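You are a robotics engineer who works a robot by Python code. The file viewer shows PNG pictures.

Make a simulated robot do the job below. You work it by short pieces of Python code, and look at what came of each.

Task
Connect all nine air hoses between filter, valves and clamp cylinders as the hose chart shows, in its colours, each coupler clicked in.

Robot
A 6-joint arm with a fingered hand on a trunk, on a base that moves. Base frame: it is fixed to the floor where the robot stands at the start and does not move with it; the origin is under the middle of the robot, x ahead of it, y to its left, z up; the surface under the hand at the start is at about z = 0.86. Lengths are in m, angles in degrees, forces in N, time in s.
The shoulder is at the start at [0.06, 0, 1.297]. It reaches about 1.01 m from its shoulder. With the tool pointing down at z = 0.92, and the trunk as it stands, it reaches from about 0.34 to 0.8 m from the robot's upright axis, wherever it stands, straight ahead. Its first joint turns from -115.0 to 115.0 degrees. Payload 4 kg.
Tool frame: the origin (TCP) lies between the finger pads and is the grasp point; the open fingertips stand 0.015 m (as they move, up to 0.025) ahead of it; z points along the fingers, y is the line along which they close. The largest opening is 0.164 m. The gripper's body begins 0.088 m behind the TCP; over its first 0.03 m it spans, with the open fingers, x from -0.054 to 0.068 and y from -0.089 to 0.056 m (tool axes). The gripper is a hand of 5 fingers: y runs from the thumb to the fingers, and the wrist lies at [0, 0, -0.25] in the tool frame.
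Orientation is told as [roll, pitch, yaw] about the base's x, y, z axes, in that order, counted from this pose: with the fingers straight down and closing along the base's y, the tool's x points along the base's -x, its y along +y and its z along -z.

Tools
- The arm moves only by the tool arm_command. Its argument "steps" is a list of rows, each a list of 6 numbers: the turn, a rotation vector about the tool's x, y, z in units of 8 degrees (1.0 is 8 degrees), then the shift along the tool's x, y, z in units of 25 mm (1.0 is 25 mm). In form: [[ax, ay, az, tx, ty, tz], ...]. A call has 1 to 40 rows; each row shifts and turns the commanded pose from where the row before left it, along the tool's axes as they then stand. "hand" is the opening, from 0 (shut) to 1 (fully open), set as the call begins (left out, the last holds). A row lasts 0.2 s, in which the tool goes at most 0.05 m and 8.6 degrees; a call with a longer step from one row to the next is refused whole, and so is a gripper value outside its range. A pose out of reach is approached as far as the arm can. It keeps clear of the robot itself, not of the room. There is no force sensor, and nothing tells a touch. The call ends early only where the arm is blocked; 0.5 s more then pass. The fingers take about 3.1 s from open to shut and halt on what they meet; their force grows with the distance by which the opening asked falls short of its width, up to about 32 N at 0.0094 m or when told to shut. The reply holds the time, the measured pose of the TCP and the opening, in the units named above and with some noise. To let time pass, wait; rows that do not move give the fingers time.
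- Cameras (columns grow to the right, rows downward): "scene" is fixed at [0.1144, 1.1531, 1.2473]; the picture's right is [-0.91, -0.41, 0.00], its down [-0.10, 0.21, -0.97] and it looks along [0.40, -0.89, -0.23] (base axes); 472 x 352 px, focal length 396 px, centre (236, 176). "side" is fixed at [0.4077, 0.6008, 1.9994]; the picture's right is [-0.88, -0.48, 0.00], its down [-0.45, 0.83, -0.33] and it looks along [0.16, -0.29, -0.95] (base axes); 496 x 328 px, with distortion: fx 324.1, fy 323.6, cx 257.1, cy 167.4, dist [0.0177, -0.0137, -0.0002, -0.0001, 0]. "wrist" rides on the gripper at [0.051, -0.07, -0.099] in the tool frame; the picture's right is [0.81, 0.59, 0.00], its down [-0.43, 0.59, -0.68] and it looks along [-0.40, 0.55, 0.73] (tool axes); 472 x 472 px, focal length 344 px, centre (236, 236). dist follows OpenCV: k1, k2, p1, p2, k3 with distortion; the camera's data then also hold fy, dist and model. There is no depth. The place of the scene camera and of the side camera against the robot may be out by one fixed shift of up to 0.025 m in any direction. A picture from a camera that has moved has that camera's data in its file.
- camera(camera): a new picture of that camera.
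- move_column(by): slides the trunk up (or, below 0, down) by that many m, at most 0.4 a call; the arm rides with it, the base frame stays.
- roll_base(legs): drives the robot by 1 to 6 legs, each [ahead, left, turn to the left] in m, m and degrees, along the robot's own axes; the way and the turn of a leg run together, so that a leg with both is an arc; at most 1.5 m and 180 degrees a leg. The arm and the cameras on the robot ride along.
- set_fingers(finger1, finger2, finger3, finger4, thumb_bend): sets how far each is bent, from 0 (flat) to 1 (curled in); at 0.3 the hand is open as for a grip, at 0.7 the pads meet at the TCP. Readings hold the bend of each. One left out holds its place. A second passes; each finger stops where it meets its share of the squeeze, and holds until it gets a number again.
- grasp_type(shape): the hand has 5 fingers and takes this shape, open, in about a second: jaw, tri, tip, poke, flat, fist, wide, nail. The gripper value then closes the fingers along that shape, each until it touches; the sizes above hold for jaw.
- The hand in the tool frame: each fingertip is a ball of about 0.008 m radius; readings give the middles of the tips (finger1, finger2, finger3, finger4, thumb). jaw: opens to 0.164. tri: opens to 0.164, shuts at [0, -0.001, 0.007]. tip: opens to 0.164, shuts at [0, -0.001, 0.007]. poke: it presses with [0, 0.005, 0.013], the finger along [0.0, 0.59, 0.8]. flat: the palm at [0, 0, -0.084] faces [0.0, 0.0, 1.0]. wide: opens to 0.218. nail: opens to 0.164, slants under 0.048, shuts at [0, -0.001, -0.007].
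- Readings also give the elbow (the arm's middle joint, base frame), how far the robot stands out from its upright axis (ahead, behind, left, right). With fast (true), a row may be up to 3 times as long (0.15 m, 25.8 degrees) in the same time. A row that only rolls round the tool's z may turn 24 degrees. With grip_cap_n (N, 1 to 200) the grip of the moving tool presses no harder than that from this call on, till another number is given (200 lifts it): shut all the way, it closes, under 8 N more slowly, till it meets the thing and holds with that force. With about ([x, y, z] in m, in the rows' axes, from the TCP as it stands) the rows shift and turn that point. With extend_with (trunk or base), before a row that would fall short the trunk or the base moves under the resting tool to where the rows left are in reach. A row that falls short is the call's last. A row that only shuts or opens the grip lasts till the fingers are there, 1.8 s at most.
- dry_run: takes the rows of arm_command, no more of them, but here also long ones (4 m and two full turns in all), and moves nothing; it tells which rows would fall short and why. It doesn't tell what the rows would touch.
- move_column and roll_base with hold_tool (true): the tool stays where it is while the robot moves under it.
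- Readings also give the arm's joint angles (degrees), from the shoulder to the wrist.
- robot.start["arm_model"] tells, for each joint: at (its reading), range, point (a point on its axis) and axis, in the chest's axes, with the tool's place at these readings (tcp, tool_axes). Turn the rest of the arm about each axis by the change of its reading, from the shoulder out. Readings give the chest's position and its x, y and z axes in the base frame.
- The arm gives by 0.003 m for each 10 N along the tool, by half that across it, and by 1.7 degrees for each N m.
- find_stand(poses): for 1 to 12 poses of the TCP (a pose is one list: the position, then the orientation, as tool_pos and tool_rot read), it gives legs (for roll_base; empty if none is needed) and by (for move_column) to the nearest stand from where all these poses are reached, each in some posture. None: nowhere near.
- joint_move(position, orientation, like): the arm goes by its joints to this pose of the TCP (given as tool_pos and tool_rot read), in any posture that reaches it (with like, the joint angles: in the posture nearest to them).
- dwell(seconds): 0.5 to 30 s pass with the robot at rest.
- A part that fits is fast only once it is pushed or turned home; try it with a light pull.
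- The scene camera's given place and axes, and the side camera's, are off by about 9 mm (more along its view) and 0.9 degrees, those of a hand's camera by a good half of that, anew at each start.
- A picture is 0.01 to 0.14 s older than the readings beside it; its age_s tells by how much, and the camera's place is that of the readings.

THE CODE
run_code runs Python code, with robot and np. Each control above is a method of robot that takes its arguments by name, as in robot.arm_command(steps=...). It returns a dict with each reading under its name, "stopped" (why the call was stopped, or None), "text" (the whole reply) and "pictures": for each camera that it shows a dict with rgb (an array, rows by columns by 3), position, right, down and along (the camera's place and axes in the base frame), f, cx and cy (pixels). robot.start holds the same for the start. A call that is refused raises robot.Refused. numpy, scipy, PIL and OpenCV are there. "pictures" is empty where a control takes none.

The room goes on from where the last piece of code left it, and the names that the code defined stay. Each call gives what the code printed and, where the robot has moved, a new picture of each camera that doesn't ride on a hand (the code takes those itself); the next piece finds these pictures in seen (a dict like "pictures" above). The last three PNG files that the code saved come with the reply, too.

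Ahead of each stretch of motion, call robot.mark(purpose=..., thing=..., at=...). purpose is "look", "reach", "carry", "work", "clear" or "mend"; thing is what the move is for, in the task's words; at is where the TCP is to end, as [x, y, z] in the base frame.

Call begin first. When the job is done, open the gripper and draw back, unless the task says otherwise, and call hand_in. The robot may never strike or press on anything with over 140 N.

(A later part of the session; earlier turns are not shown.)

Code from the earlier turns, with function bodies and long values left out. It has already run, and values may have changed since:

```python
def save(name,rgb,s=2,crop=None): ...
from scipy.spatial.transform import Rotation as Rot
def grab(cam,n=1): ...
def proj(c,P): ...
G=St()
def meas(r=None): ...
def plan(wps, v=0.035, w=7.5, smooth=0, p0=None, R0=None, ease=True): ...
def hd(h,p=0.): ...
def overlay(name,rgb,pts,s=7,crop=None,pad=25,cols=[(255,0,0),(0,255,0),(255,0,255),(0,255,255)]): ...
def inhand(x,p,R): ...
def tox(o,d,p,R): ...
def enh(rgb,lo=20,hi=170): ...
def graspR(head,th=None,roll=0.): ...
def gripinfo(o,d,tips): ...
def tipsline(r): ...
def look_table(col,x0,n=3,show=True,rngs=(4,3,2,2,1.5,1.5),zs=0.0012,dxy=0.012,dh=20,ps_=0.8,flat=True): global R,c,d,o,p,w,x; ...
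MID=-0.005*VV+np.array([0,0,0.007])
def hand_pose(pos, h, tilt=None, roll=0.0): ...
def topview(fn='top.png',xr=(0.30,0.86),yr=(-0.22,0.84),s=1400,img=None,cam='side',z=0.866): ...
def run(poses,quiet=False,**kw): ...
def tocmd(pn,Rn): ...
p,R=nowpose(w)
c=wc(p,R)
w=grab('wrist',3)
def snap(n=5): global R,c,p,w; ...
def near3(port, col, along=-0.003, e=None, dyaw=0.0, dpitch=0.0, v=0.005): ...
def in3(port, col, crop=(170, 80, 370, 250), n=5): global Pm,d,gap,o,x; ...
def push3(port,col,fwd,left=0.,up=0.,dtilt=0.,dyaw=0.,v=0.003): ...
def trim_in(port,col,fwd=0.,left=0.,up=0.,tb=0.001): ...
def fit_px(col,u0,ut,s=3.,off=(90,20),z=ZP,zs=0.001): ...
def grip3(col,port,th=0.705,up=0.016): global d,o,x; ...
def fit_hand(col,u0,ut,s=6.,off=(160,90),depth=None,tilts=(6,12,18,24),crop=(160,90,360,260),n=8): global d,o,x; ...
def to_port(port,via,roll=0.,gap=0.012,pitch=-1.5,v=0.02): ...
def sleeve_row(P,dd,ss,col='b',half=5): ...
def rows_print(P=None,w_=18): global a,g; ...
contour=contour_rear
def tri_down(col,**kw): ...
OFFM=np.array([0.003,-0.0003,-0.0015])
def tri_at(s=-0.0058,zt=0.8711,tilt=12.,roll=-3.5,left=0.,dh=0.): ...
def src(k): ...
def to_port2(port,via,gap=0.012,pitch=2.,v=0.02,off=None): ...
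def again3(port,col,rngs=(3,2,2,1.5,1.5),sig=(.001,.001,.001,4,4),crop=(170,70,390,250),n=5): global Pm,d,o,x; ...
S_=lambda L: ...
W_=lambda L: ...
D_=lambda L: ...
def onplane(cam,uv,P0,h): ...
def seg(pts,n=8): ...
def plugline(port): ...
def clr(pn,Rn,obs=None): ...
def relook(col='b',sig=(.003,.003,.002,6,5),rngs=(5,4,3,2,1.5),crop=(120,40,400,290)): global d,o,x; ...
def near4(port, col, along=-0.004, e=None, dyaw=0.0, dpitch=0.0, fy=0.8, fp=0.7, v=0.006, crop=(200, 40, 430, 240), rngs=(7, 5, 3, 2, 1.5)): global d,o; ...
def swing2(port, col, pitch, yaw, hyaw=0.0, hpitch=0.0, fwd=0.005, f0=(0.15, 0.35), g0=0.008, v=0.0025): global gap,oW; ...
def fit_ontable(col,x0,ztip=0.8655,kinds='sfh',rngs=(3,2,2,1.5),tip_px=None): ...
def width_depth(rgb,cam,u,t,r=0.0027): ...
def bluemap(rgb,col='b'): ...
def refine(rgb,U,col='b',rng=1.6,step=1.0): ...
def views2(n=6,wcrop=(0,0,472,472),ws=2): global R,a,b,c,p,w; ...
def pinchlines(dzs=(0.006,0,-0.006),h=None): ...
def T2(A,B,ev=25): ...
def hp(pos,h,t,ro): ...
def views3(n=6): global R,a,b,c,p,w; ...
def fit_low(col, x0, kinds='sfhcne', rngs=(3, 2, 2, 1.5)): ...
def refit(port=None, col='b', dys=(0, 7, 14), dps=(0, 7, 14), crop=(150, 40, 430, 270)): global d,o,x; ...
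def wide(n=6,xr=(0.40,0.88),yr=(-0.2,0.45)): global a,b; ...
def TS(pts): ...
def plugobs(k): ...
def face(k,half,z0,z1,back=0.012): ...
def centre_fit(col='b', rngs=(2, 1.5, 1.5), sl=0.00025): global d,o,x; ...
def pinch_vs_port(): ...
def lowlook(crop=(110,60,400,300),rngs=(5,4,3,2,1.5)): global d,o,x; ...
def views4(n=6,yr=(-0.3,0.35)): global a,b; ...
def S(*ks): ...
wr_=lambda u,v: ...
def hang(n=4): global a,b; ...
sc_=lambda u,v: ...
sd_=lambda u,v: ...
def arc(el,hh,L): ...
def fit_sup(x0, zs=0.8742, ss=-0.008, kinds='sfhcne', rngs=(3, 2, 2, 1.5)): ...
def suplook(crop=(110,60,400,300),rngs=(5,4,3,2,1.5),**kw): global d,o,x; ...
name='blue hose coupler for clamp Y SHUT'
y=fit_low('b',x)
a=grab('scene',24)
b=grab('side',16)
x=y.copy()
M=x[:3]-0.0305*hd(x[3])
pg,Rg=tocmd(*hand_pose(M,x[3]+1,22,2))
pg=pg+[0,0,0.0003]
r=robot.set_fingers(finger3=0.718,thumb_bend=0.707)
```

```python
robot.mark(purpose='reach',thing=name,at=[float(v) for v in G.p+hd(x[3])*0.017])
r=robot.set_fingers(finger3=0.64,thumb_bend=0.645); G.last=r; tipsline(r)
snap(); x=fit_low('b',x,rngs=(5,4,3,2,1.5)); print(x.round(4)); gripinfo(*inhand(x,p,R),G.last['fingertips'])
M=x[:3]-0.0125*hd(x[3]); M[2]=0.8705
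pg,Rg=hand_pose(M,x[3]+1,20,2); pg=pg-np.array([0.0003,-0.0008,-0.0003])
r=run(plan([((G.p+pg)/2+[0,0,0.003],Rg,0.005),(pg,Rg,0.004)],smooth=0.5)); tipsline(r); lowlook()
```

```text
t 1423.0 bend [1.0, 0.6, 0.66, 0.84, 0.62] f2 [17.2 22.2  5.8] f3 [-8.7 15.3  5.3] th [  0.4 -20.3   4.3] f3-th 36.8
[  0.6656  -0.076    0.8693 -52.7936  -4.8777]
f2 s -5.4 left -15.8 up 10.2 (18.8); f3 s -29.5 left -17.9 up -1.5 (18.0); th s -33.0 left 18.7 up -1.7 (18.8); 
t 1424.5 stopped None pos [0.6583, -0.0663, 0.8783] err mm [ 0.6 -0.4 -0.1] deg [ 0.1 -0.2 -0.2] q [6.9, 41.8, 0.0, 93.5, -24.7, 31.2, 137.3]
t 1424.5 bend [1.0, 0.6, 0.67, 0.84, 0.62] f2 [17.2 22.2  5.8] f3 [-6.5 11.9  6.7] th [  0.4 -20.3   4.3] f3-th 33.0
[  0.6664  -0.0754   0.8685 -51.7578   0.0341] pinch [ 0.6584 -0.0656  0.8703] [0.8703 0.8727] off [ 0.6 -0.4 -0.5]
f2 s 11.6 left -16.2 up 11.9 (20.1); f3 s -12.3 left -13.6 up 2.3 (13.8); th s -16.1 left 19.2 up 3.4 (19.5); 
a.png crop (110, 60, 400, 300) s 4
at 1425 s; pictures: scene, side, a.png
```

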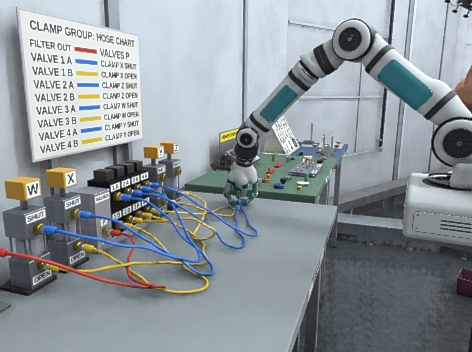

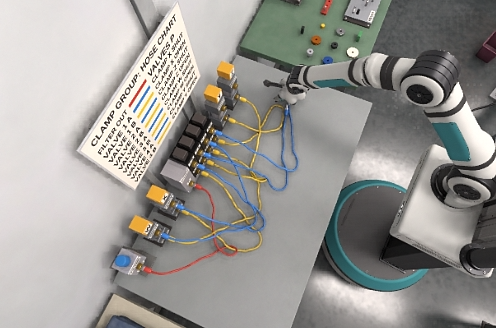

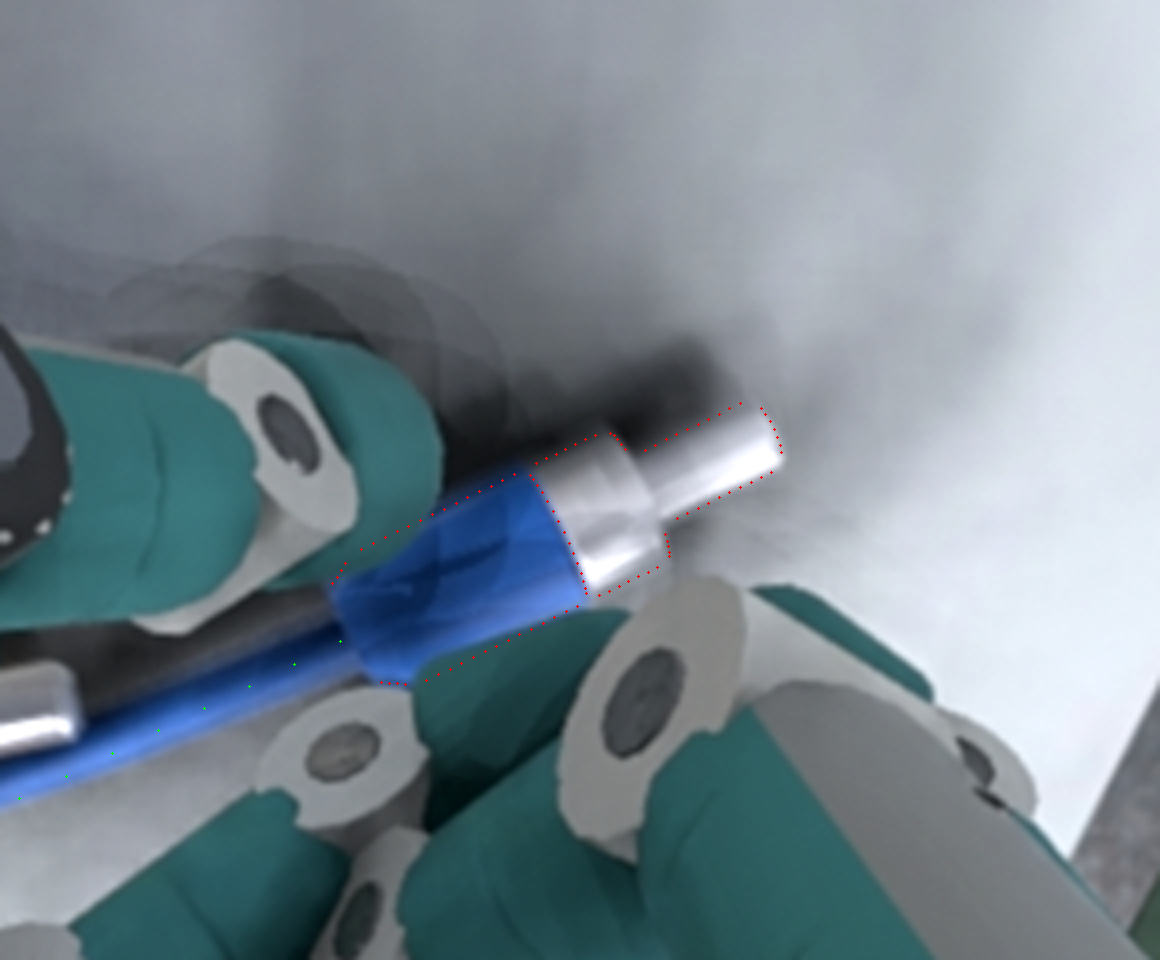

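```python
r=run(plan([(G.p+[0,0,-0.0012],G.R,0.002)]),quiet=True)
r=robot.set_fingers(finger3=0.68,thumb_bend=0.685); G.last=r; tipsline(r)
snap(); x=fit_low('b',x,rngs=(5,4,3,2,1.5)); o,d=inhand(x,p,R); print(x.round(4),(np.array(G.last['fingertips'])@R.T+p)[[2,4],2].round(4)); gripinfo(o,d,G.last['fingertips'])
t_=np.array(r['fingertips']); dd_=np.linalg.norm(t_[2]-t_[4])
if dd_>0.026:
    robot.mark(purpose='carry',thing=name,at=[0.684,-0.003,0.882])
    rt=hd(x[3]-90)
    r=run(plan([(G.p+rt*0.003+[0,0,0.005],G.R,0.004),(G.p+rt*0.007+[0,0,0.02],G.R,0.006)],smooth=0.5)); tipsline(r)
snap(); x=tox(o,d,p,R); relook(rngs=(7,5,4,3,2,1.5),crop=(110,60,400,300))
a=grab('scene',12); save('b.png',a['rgb'],14,(200,170,280,245))
```

```text
t 1427.0 bend [1.0, 0.6, 0.69, 0.84, 0.7] f2 [17.2 22.2  5.8] f3 [-7.6  8.   6. ] th [  0.2 -16.    7. ] f3-th 25.3
[  0.6667  -0.0748   0.8686 -50.7801  -0.5766] [0.8702 0.8703]
f2 s 10.8 left -16.8 up 11.9 (20.6); f3 s -15.2 left -10.4 up 1.9 (10.5); th s -14.3 left 14.9 up 1.0 (14.9); 
fit [ 0.6684 -0.0733  0.8728] [-52.7  -5.6] {'s': (7, -0.2), 'f': (0, None), 'h': (0, None), 'c': (14, -0.17), 'n': (13, 0.17), 'e': (2, -0.0), 't': (7, 0.11)} sd [0.22 0.42 0.67 0.88 1.3 ]
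[[10.8, -19.1, 8.0], [-14.4, -13.2, -4.0], [-14.4, 12.1, -3.9]] [0.4 0.3 0.7]
f2 s 10.8 left -18.8 up 8.8 (20.7); f3 s -14.4 left -13.3 up -3.4 (13.7); th s -14.4 left 11.9 up -4.3 (12.7); 
a.png crop (110, 60, 400, 300) s 4
at 1427 s; pictures: scene, side, a.png, b.png
```

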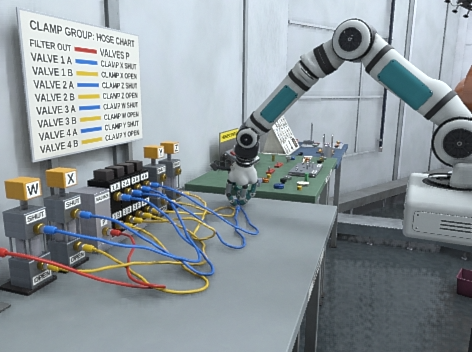

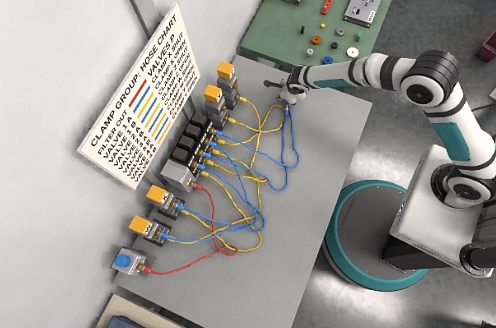

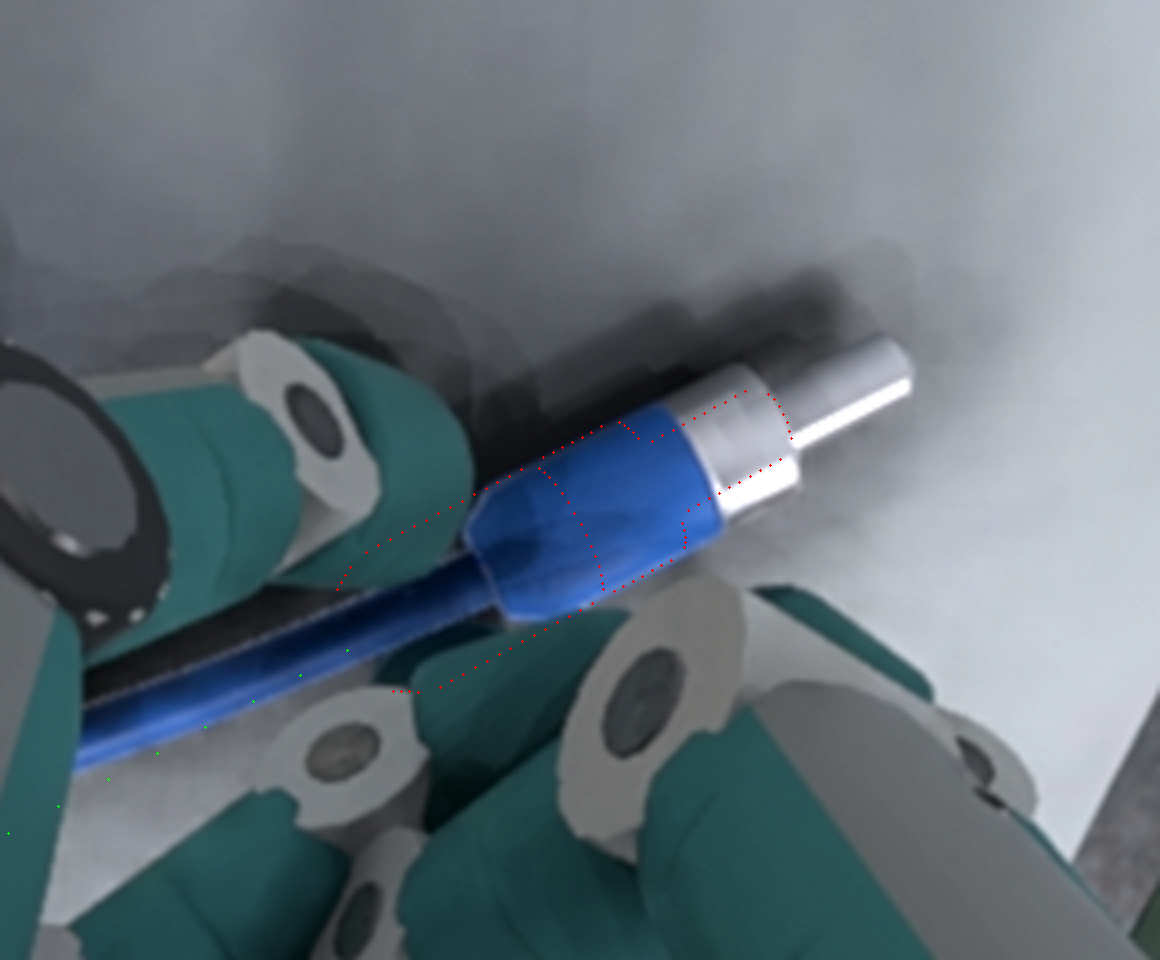

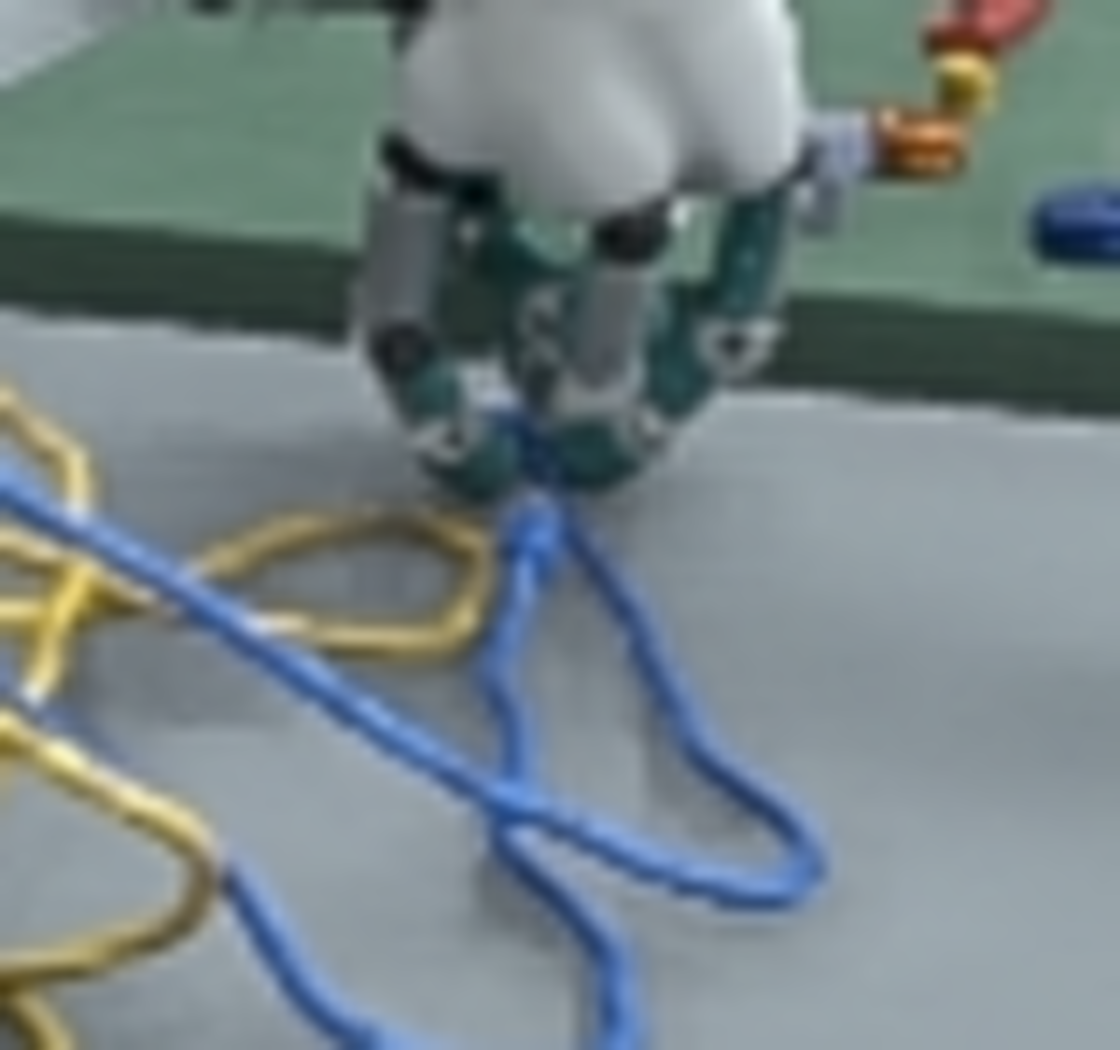

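```python
x[:3]+=0.0135*hd(x[3]); x[2]=0.8688; x[4]=0; lowlook(rngs=(7,5,4,3,2,1.5))
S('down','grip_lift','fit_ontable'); print(OFFM)
import re
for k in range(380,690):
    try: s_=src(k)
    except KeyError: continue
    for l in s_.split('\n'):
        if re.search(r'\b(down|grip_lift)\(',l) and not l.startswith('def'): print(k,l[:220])
```

```text
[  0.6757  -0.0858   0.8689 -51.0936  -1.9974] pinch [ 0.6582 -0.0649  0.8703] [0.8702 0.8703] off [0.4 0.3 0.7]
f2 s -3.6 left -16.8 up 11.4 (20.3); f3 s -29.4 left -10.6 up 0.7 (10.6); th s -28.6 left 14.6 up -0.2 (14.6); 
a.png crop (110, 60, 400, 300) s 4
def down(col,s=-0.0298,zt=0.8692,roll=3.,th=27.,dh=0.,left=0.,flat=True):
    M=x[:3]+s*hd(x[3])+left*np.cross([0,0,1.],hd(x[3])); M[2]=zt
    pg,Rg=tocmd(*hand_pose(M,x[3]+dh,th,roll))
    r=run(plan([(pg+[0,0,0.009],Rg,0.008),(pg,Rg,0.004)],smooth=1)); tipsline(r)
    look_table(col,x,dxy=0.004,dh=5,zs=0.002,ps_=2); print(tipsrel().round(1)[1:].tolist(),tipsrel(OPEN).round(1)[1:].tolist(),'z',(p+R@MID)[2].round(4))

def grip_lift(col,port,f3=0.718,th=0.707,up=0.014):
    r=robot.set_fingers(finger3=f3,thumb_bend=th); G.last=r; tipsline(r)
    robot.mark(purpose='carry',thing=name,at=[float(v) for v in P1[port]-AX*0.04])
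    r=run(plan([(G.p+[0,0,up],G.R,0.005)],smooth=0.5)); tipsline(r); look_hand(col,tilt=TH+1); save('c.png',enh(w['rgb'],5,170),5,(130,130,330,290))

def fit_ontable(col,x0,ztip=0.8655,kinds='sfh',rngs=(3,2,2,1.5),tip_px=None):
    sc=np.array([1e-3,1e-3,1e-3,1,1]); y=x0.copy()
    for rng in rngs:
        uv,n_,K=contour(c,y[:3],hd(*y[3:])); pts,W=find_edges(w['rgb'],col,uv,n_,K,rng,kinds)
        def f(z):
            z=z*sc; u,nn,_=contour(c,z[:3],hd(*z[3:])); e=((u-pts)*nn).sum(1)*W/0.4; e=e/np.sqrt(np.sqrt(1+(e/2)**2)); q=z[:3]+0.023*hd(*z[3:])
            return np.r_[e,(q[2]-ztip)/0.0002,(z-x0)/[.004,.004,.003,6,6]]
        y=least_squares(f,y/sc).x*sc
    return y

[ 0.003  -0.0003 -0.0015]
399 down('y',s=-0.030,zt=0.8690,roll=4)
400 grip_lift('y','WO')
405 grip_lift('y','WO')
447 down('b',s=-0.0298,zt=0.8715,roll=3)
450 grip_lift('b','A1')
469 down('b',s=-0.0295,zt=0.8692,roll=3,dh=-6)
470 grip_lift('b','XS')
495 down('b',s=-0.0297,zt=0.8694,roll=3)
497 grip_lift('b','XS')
at 1427 s; pictures: a.png
```

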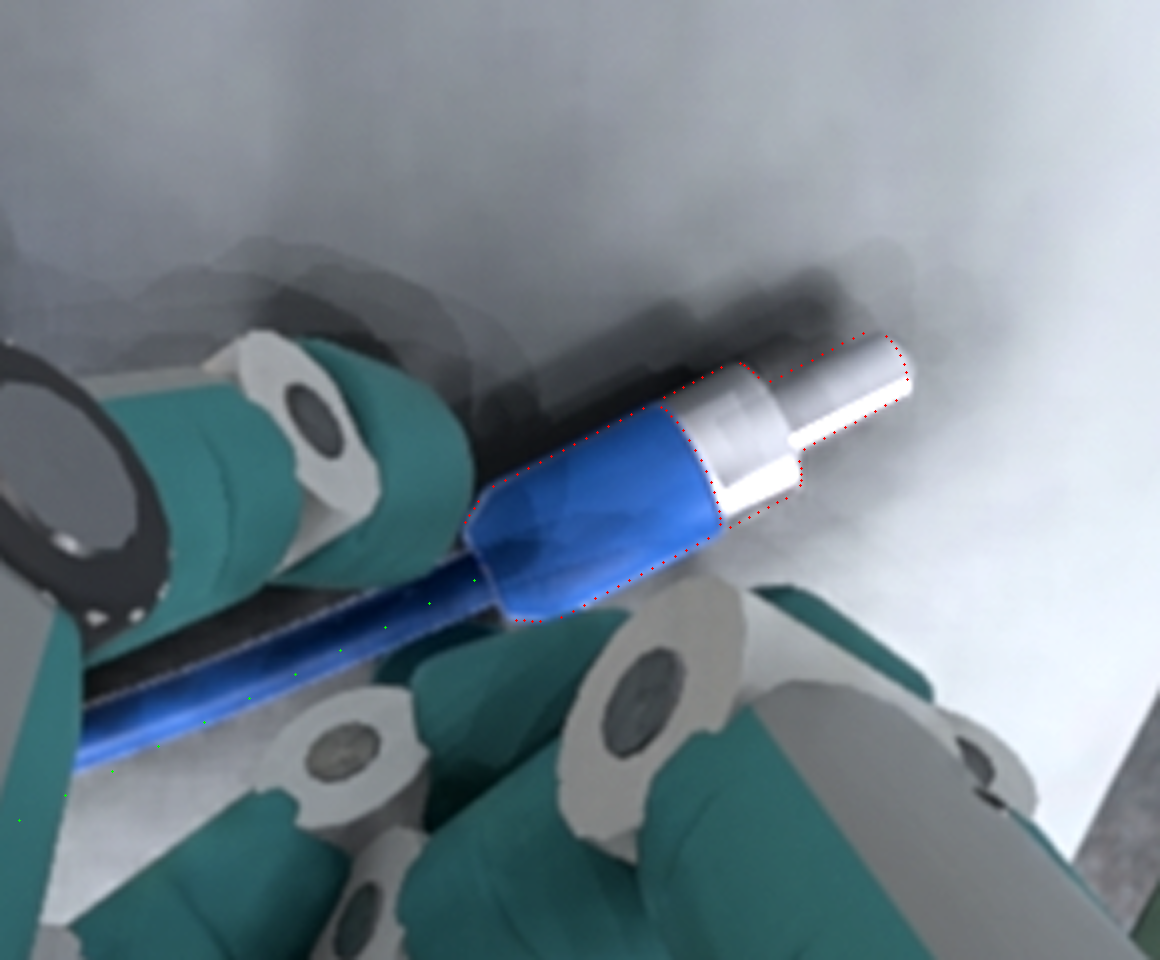

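```python
r=run(plan([(G.p-hd(x[3])*0.001+[0,0,0.0008],G.R,0.002)])); tipsline(r); print((np.array(r['fingertips'])@meas()[1].T+meas()[0])[[2,4],2])
r=robot.set_fingers(finger3=0.698,thumb_bend=0.698); G.last=r; tipsline(r)
lowlook(rngs=(4,3,2,1.5))
```

```text
t 1427.7 stopped None pos [0.6569, -0.0651, 0.8774] err mm [-0.2 -0.  -0.6] deg [ 0.1 -0.2 -0.2] q [6.8, 41.7, 0.0, 93.7, -24.8, 31.2, 137.5]
t 1427.7 bend [1.0, 0.6, 0.67, 0.84, 0.78] f2 [17.2 22.2  5.8] f3 [ 0.1 15.3  8. ] th [ 0.2 -5.2  1.8] f3-th 21.4
[0.87097713 0.87541877]
t 1429.1 bend [1.0, 0.6, 0.69, 0.84, 0.7] f2 [17.2 22.2  5.8] f3 [-5.9  7.8  5.6] th [-1.1 -2.7 -0.5] f3-th 13.1
[  0.6763  -0.0875   0.8694 -51.8766  -5.7784] pinch [ 0.657  -0.0651  0.8699] [0.8708 0.8775] off [-0.2 -0.7 -0.5]
f2 s -6.2 left -17.4 up 10.1 (20.1); f3 s -30.1 left -10.9 up -1.2 (11.0); th s -31.5 left 0.6 up 4.8 (4.9); 
a.png crop (110, 60, 400, 300) s 4
at 1429 s; pictures: scene, side, a.png
```

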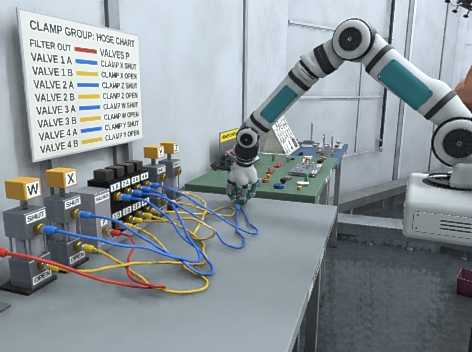

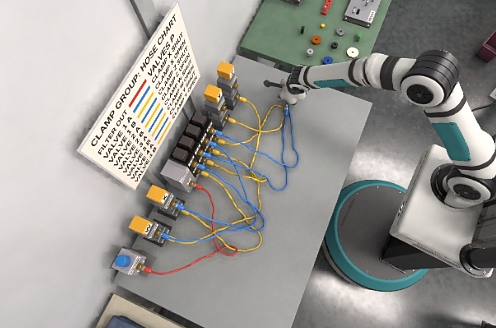

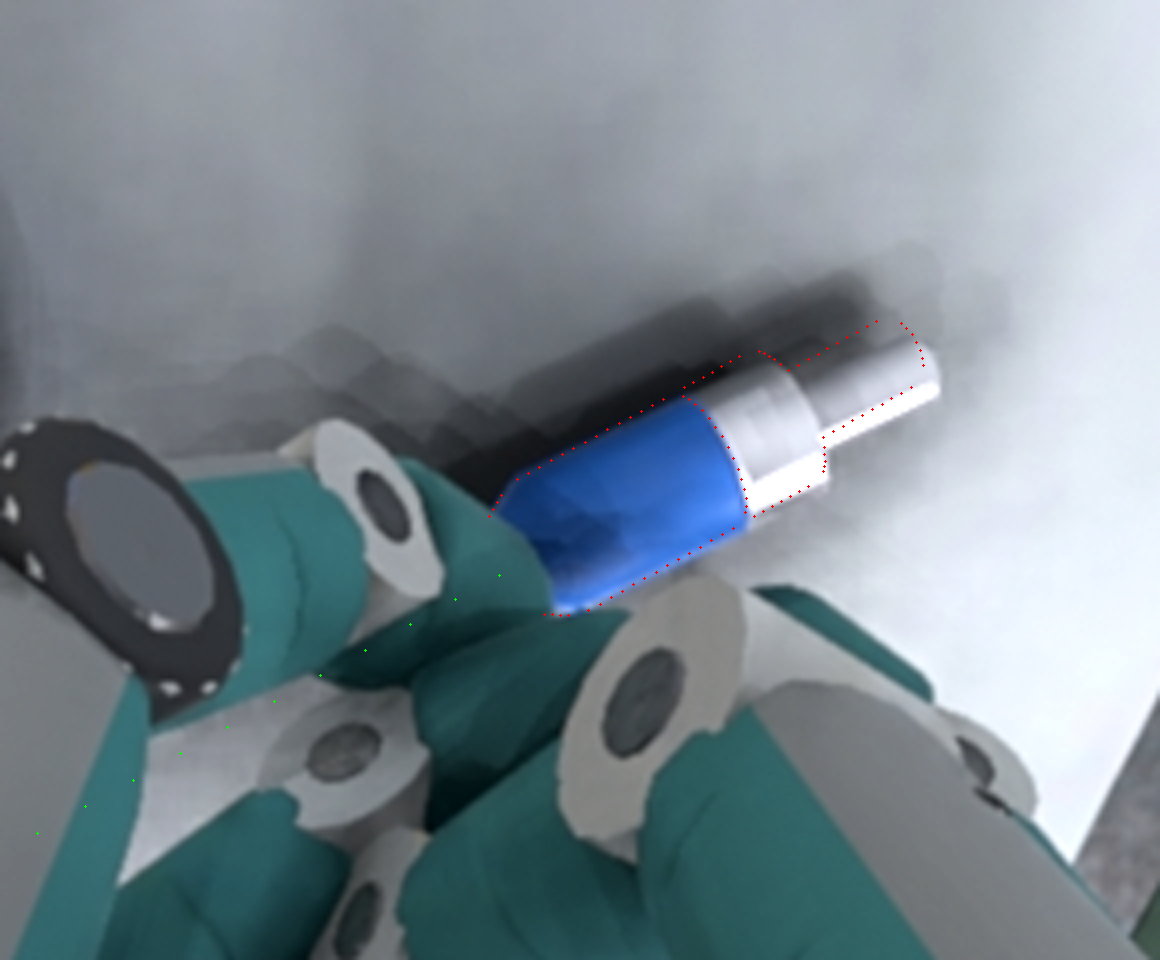

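```python
robot.mark(purpose='mend',thing=name,at=[float(v) for v in G.p+[0,0,0.004]])
r=run(plan([(G.p+[0,0,0.004],G.R,0.003)])); tipsline(r)
r=robot.set_fingers(finger3=0.662,thumb_bend=0.655); G.last=r; tipsline(r)
x[4]=-1; lowlook(rngs=(6,4,3,2,1.5))
```

```text
t 1430.0 stopped None pos [0.6568, -0.0665, 0.8817] err mm [-0.3 -1.4 -0.3] deg [ 0.1 -0.2 -0.2] q [6.8, 41.3, 0.0, 93.8, -24.5, 31.4, 137.2]
t 1430.0 bend [1.0, 0.6, 0.69, 0.84, 0.7] f2 [17.2 22.2  5.8] f3 [-5.4  7.7  7.5] th [ 0.1 -3.9  1.2] f3-th 14.3
t 1431.2 bend [1.0, 0.6, 0.66, 0.84, 0.65] f2 [17.2 22.2  5.8] f3 [-9.  14.   6.9] th [  0.  -16.3   5.8] f3-th 31.6
[  0.6762  -0.0882   0.8691 -50.6699  -3.4059] pinch [ 0.6568 -0.0652  0.8739] [0.8729 0.8749] off [-0.4 -0.8 -0.5]
f2 s -7.1 left -16.7 up 14.6 (22.2); f3 s -31.8 left -16.5 up 2.7 (16.7); th s -32.4 left 15.1 up 3.4 (15.5); 
a.png crop (110, 60, 400, 300) s 4
at 1431 s; pictures: scene, side, a.png
```

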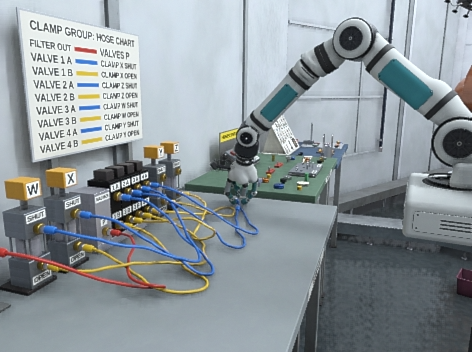

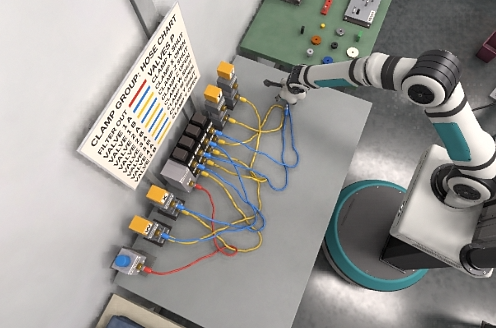

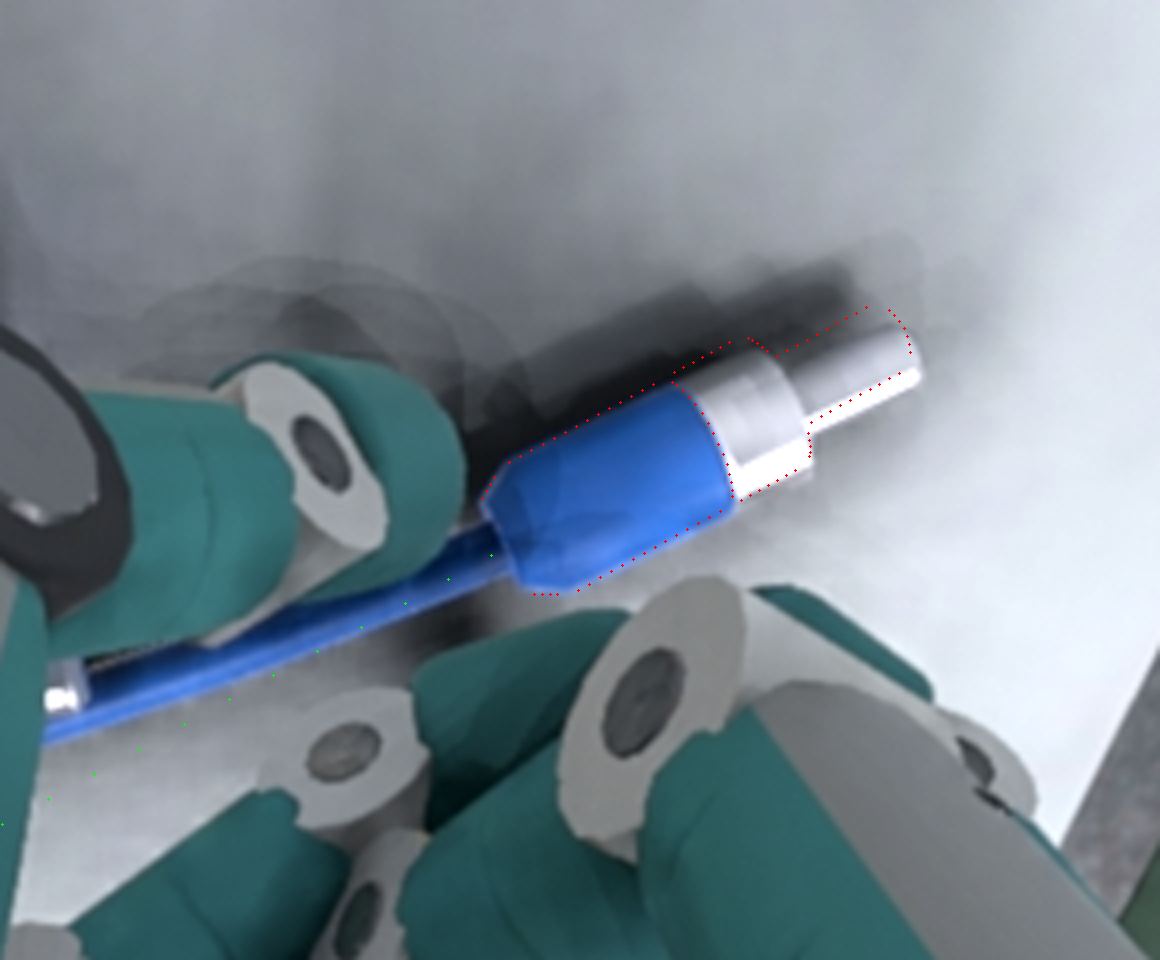

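```python
r=robot.set_fingers(finger3=0.678,thumb_bend=0.678); G.last=r; tipsline(r)
snap(6); x[3]=-53; x[4]=-1; x[:2]+=hd(-143)[:2]*0.0008; x=fit_low('b',x,kinds='sfh',rngs=(3,2,2,1.5)); o,d=inhand(x,p,R); print(x.round(4)); gripinfo(o,d,G.last['fingertips'])
T_=np.array(G.last['fingertips'])[[2,4]]; print((T_@R.T+p).round(4))
overlay('a.png',enh(w['rgb'],5,170),[contour(c,x[:3],hd(*x[3:]))[0],proj(c,np.array([x[:3]-s_*hd(*x[3:]) for s_ in np.arange(0.024,0.08,0.005)]))],s=4,crop=(110,60,400,300))
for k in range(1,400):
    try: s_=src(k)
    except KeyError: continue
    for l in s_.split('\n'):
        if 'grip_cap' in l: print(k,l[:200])
```

```text
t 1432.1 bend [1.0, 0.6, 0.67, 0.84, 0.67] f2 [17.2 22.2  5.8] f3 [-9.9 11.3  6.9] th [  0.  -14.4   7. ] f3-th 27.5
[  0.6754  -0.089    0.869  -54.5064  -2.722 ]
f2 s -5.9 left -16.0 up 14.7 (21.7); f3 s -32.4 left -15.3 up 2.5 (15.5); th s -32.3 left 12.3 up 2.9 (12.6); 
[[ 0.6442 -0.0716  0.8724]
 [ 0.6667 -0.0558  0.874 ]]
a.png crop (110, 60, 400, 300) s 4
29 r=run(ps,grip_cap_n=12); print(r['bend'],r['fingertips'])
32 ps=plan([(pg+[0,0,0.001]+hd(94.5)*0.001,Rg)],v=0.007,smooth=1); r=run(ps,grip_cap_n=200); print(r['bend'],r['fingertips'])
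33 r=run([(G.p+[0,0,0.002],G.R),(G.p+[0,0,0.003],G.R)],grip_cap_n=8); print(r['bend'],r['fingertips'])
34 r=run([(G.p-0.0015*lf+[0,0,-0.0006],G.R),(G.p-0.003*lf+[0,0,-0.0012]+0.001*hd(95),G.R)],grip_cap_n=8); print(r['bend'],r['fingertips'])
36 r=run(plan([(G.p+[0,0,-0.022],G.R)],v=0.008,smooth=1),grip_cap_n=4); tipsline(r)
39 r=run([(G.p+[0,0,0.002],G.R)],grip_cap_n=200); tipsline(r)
at 1432 s; pictures: scene, side, a.png
```

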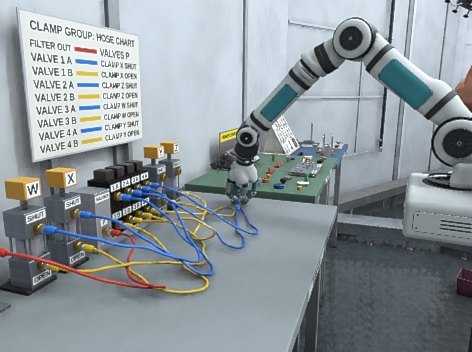

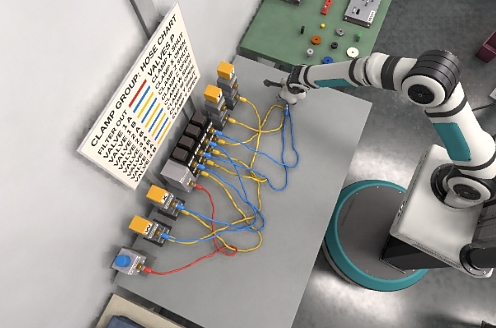

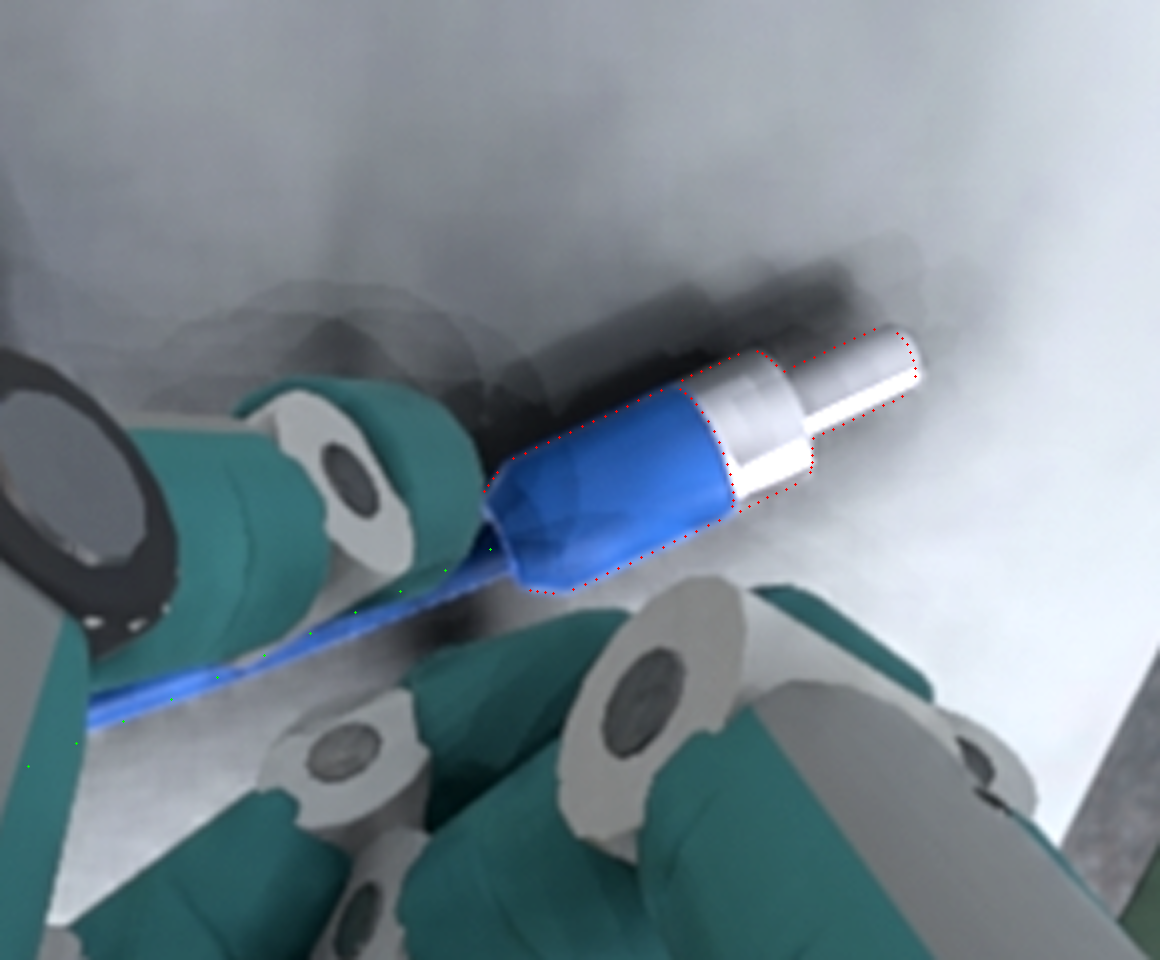

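```python
TC=np.array([[-0.0066,0.0085,0.007],[0.0003,-0.0104,0.008]])
M=x[:3]-0.0305*hd(x[3]); M[2]=0.8703
for ro in (2,3,4,5,6):
    Rn=graspR(x[3]+1,14,ro); pn=M-Rn@TC.mean(0); print(ro,(TC@Rn.T+pn)[:,2].round(4),(T_@Rn.T+pn)[:,2].round(4))
Rn=graspR(x[3]+1,14,3); pn=M-Rn@TC.mean(0); pg,Rg=tocmd(pn,Rn); print(((pg-G.p)*1e3).round(1))
robot.mark(purpose='reach',thing=name,at=[float(v) for v in pn])
r=run(plan([(pg+[0,0,0.002],Rg,0.003),(pg,Rg,0.0015)],w=3,smooth=0.5)); tipsline(r)
def lowlook(crop=(110,60,400,300),rngs=(5,4,3,2,1.5),kinds='sfhcne'):
    global x,o,d
    snap(6); x=fit_low('b',x,rngs=rngs,kinds=kinds); o,d=inhand(x,p,R); print(x.round(4),'pinch',(p+R@MID).round(4),(np.array(G.last['fingertips'])@R.T+p)[[2,4],2].round(4),'off',((p-G.p)*1e3).round(1)); gripinfo(o,d,G.last['fingertips'])
    dd=hd(*x[3:]); overlay('a.png',enh(w['rgb'],5,170),[contour(c,x[:3],dd)[0],proj(c,np.array([x[:3]-s_*dd for s_ in np.arange(0.024,0.08,0.005)]))],s=4,crop=crop)
lowlook(kinds='sfh',rngs=(4,3,2,1.5))
```

```text
2 [0.8703 0.8703] [0.8698 0.871 ]
3 [0.8702 0.8704] [0.8695 0.8712]
4 [0.87   0.8706] [0.8693 0.8715]
5 [0.8698 0.8708] [0.869  0.8717]
6 [0.8696 0.871 ] [0.8688 0.8719]
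[ 1.5  0.4 -3.1]
t 1433.1 stopped None pos [0.6592, -0.0651, 0.879] err mm [ 0.6 -0.4  0.1] deg [ 0.6 -0.3  0.1] q [8.7, 43.1, 0.0, 89.7, -12.5, 35.6, 126.4]
t 1433.1 bend [1.0, 0.6, 0.67, 0.84, 0.67] f2 [17.2 22.2  5.8] f3 [-8.2 10.8  6.9] th [  0.  -14.4   7. ] f3-th 26.5
[  0.6767  -0.089    0.8694 -51.8801   2.7876] pinch [ 0.659  -0.0631  0.8711] [0.8701 0.8716] off [ 0.7  0.2 -0.3]
f2 s -6.0 left -14.4 up 9.3 (17.1); f3 s -32.8 left -10.7 up 2.9 (11.0); th s -32.1 left 15.8 up 2.8 (16.1); 
a.png crop (110, 60, 400, 300) s 4
at 1433 s; pictures: scene, side, a.png
```

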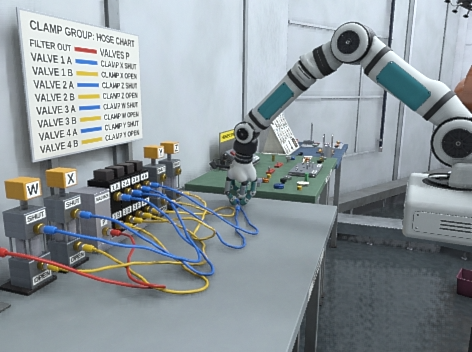

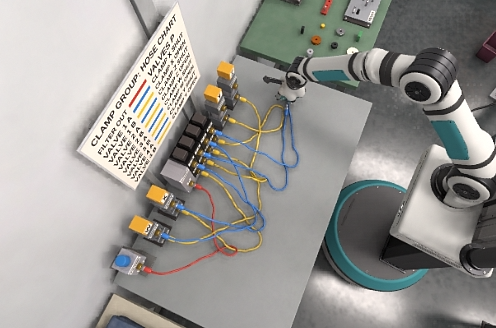

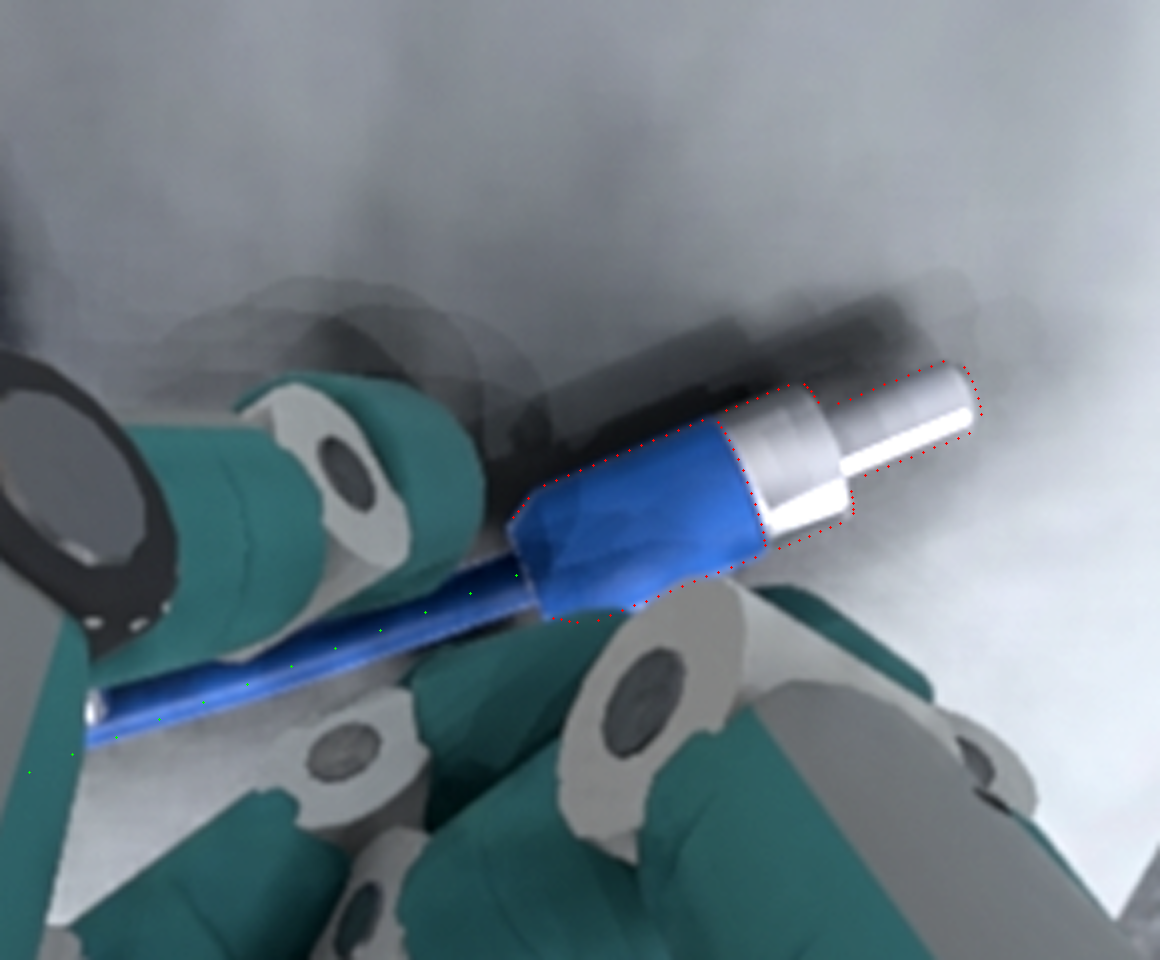

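```python
Rn=Rot.from_rotvec(hd(x[3])*np.radians(-1.5)).as_matrix()@G.R; Mc=G.p+G.R@TC.mean(0)
r=run(plan([(Mc+hd(x[3])*0.0008+[0,0,-0.0007]-Rn@TC.mean(0),Rn,0.002)]),quiet=True)
r=robot.set_fingers(finger3=0.697,thumb_bend=0.701); G.last=r; tipsline(r)
x[4]=0; lowlook(kinds='sfh',rngs=(4,3,2,1.5))
```

```text
t 1435.1 bend [1.0, 0.6, 0.67, 0.84, 0.73] f2 [17.2 22.2  5.8] f3 [-8.  12.6  7.1] th [ 0.1 -3.4  3.1] f3-th 18.4
[  0.6765  -0.0892   0.8705 -52.094    6.0241] pinch [ 0.6589 -0.0648  0.8704] [0.8698 0.8748] off [ 0.  -0.9 -0.2]
f2 s -4.4 left -15.3 up 7.9 (17.3); f3 s -30.9 left -13.4 up 2.9 (13.7); th s -28.3 left 4.3 up 7.3 (8.4); 
a.png crop (110, 60, 400, 300) s 4
at 1436 s; pictures: scene, side, a.png
```

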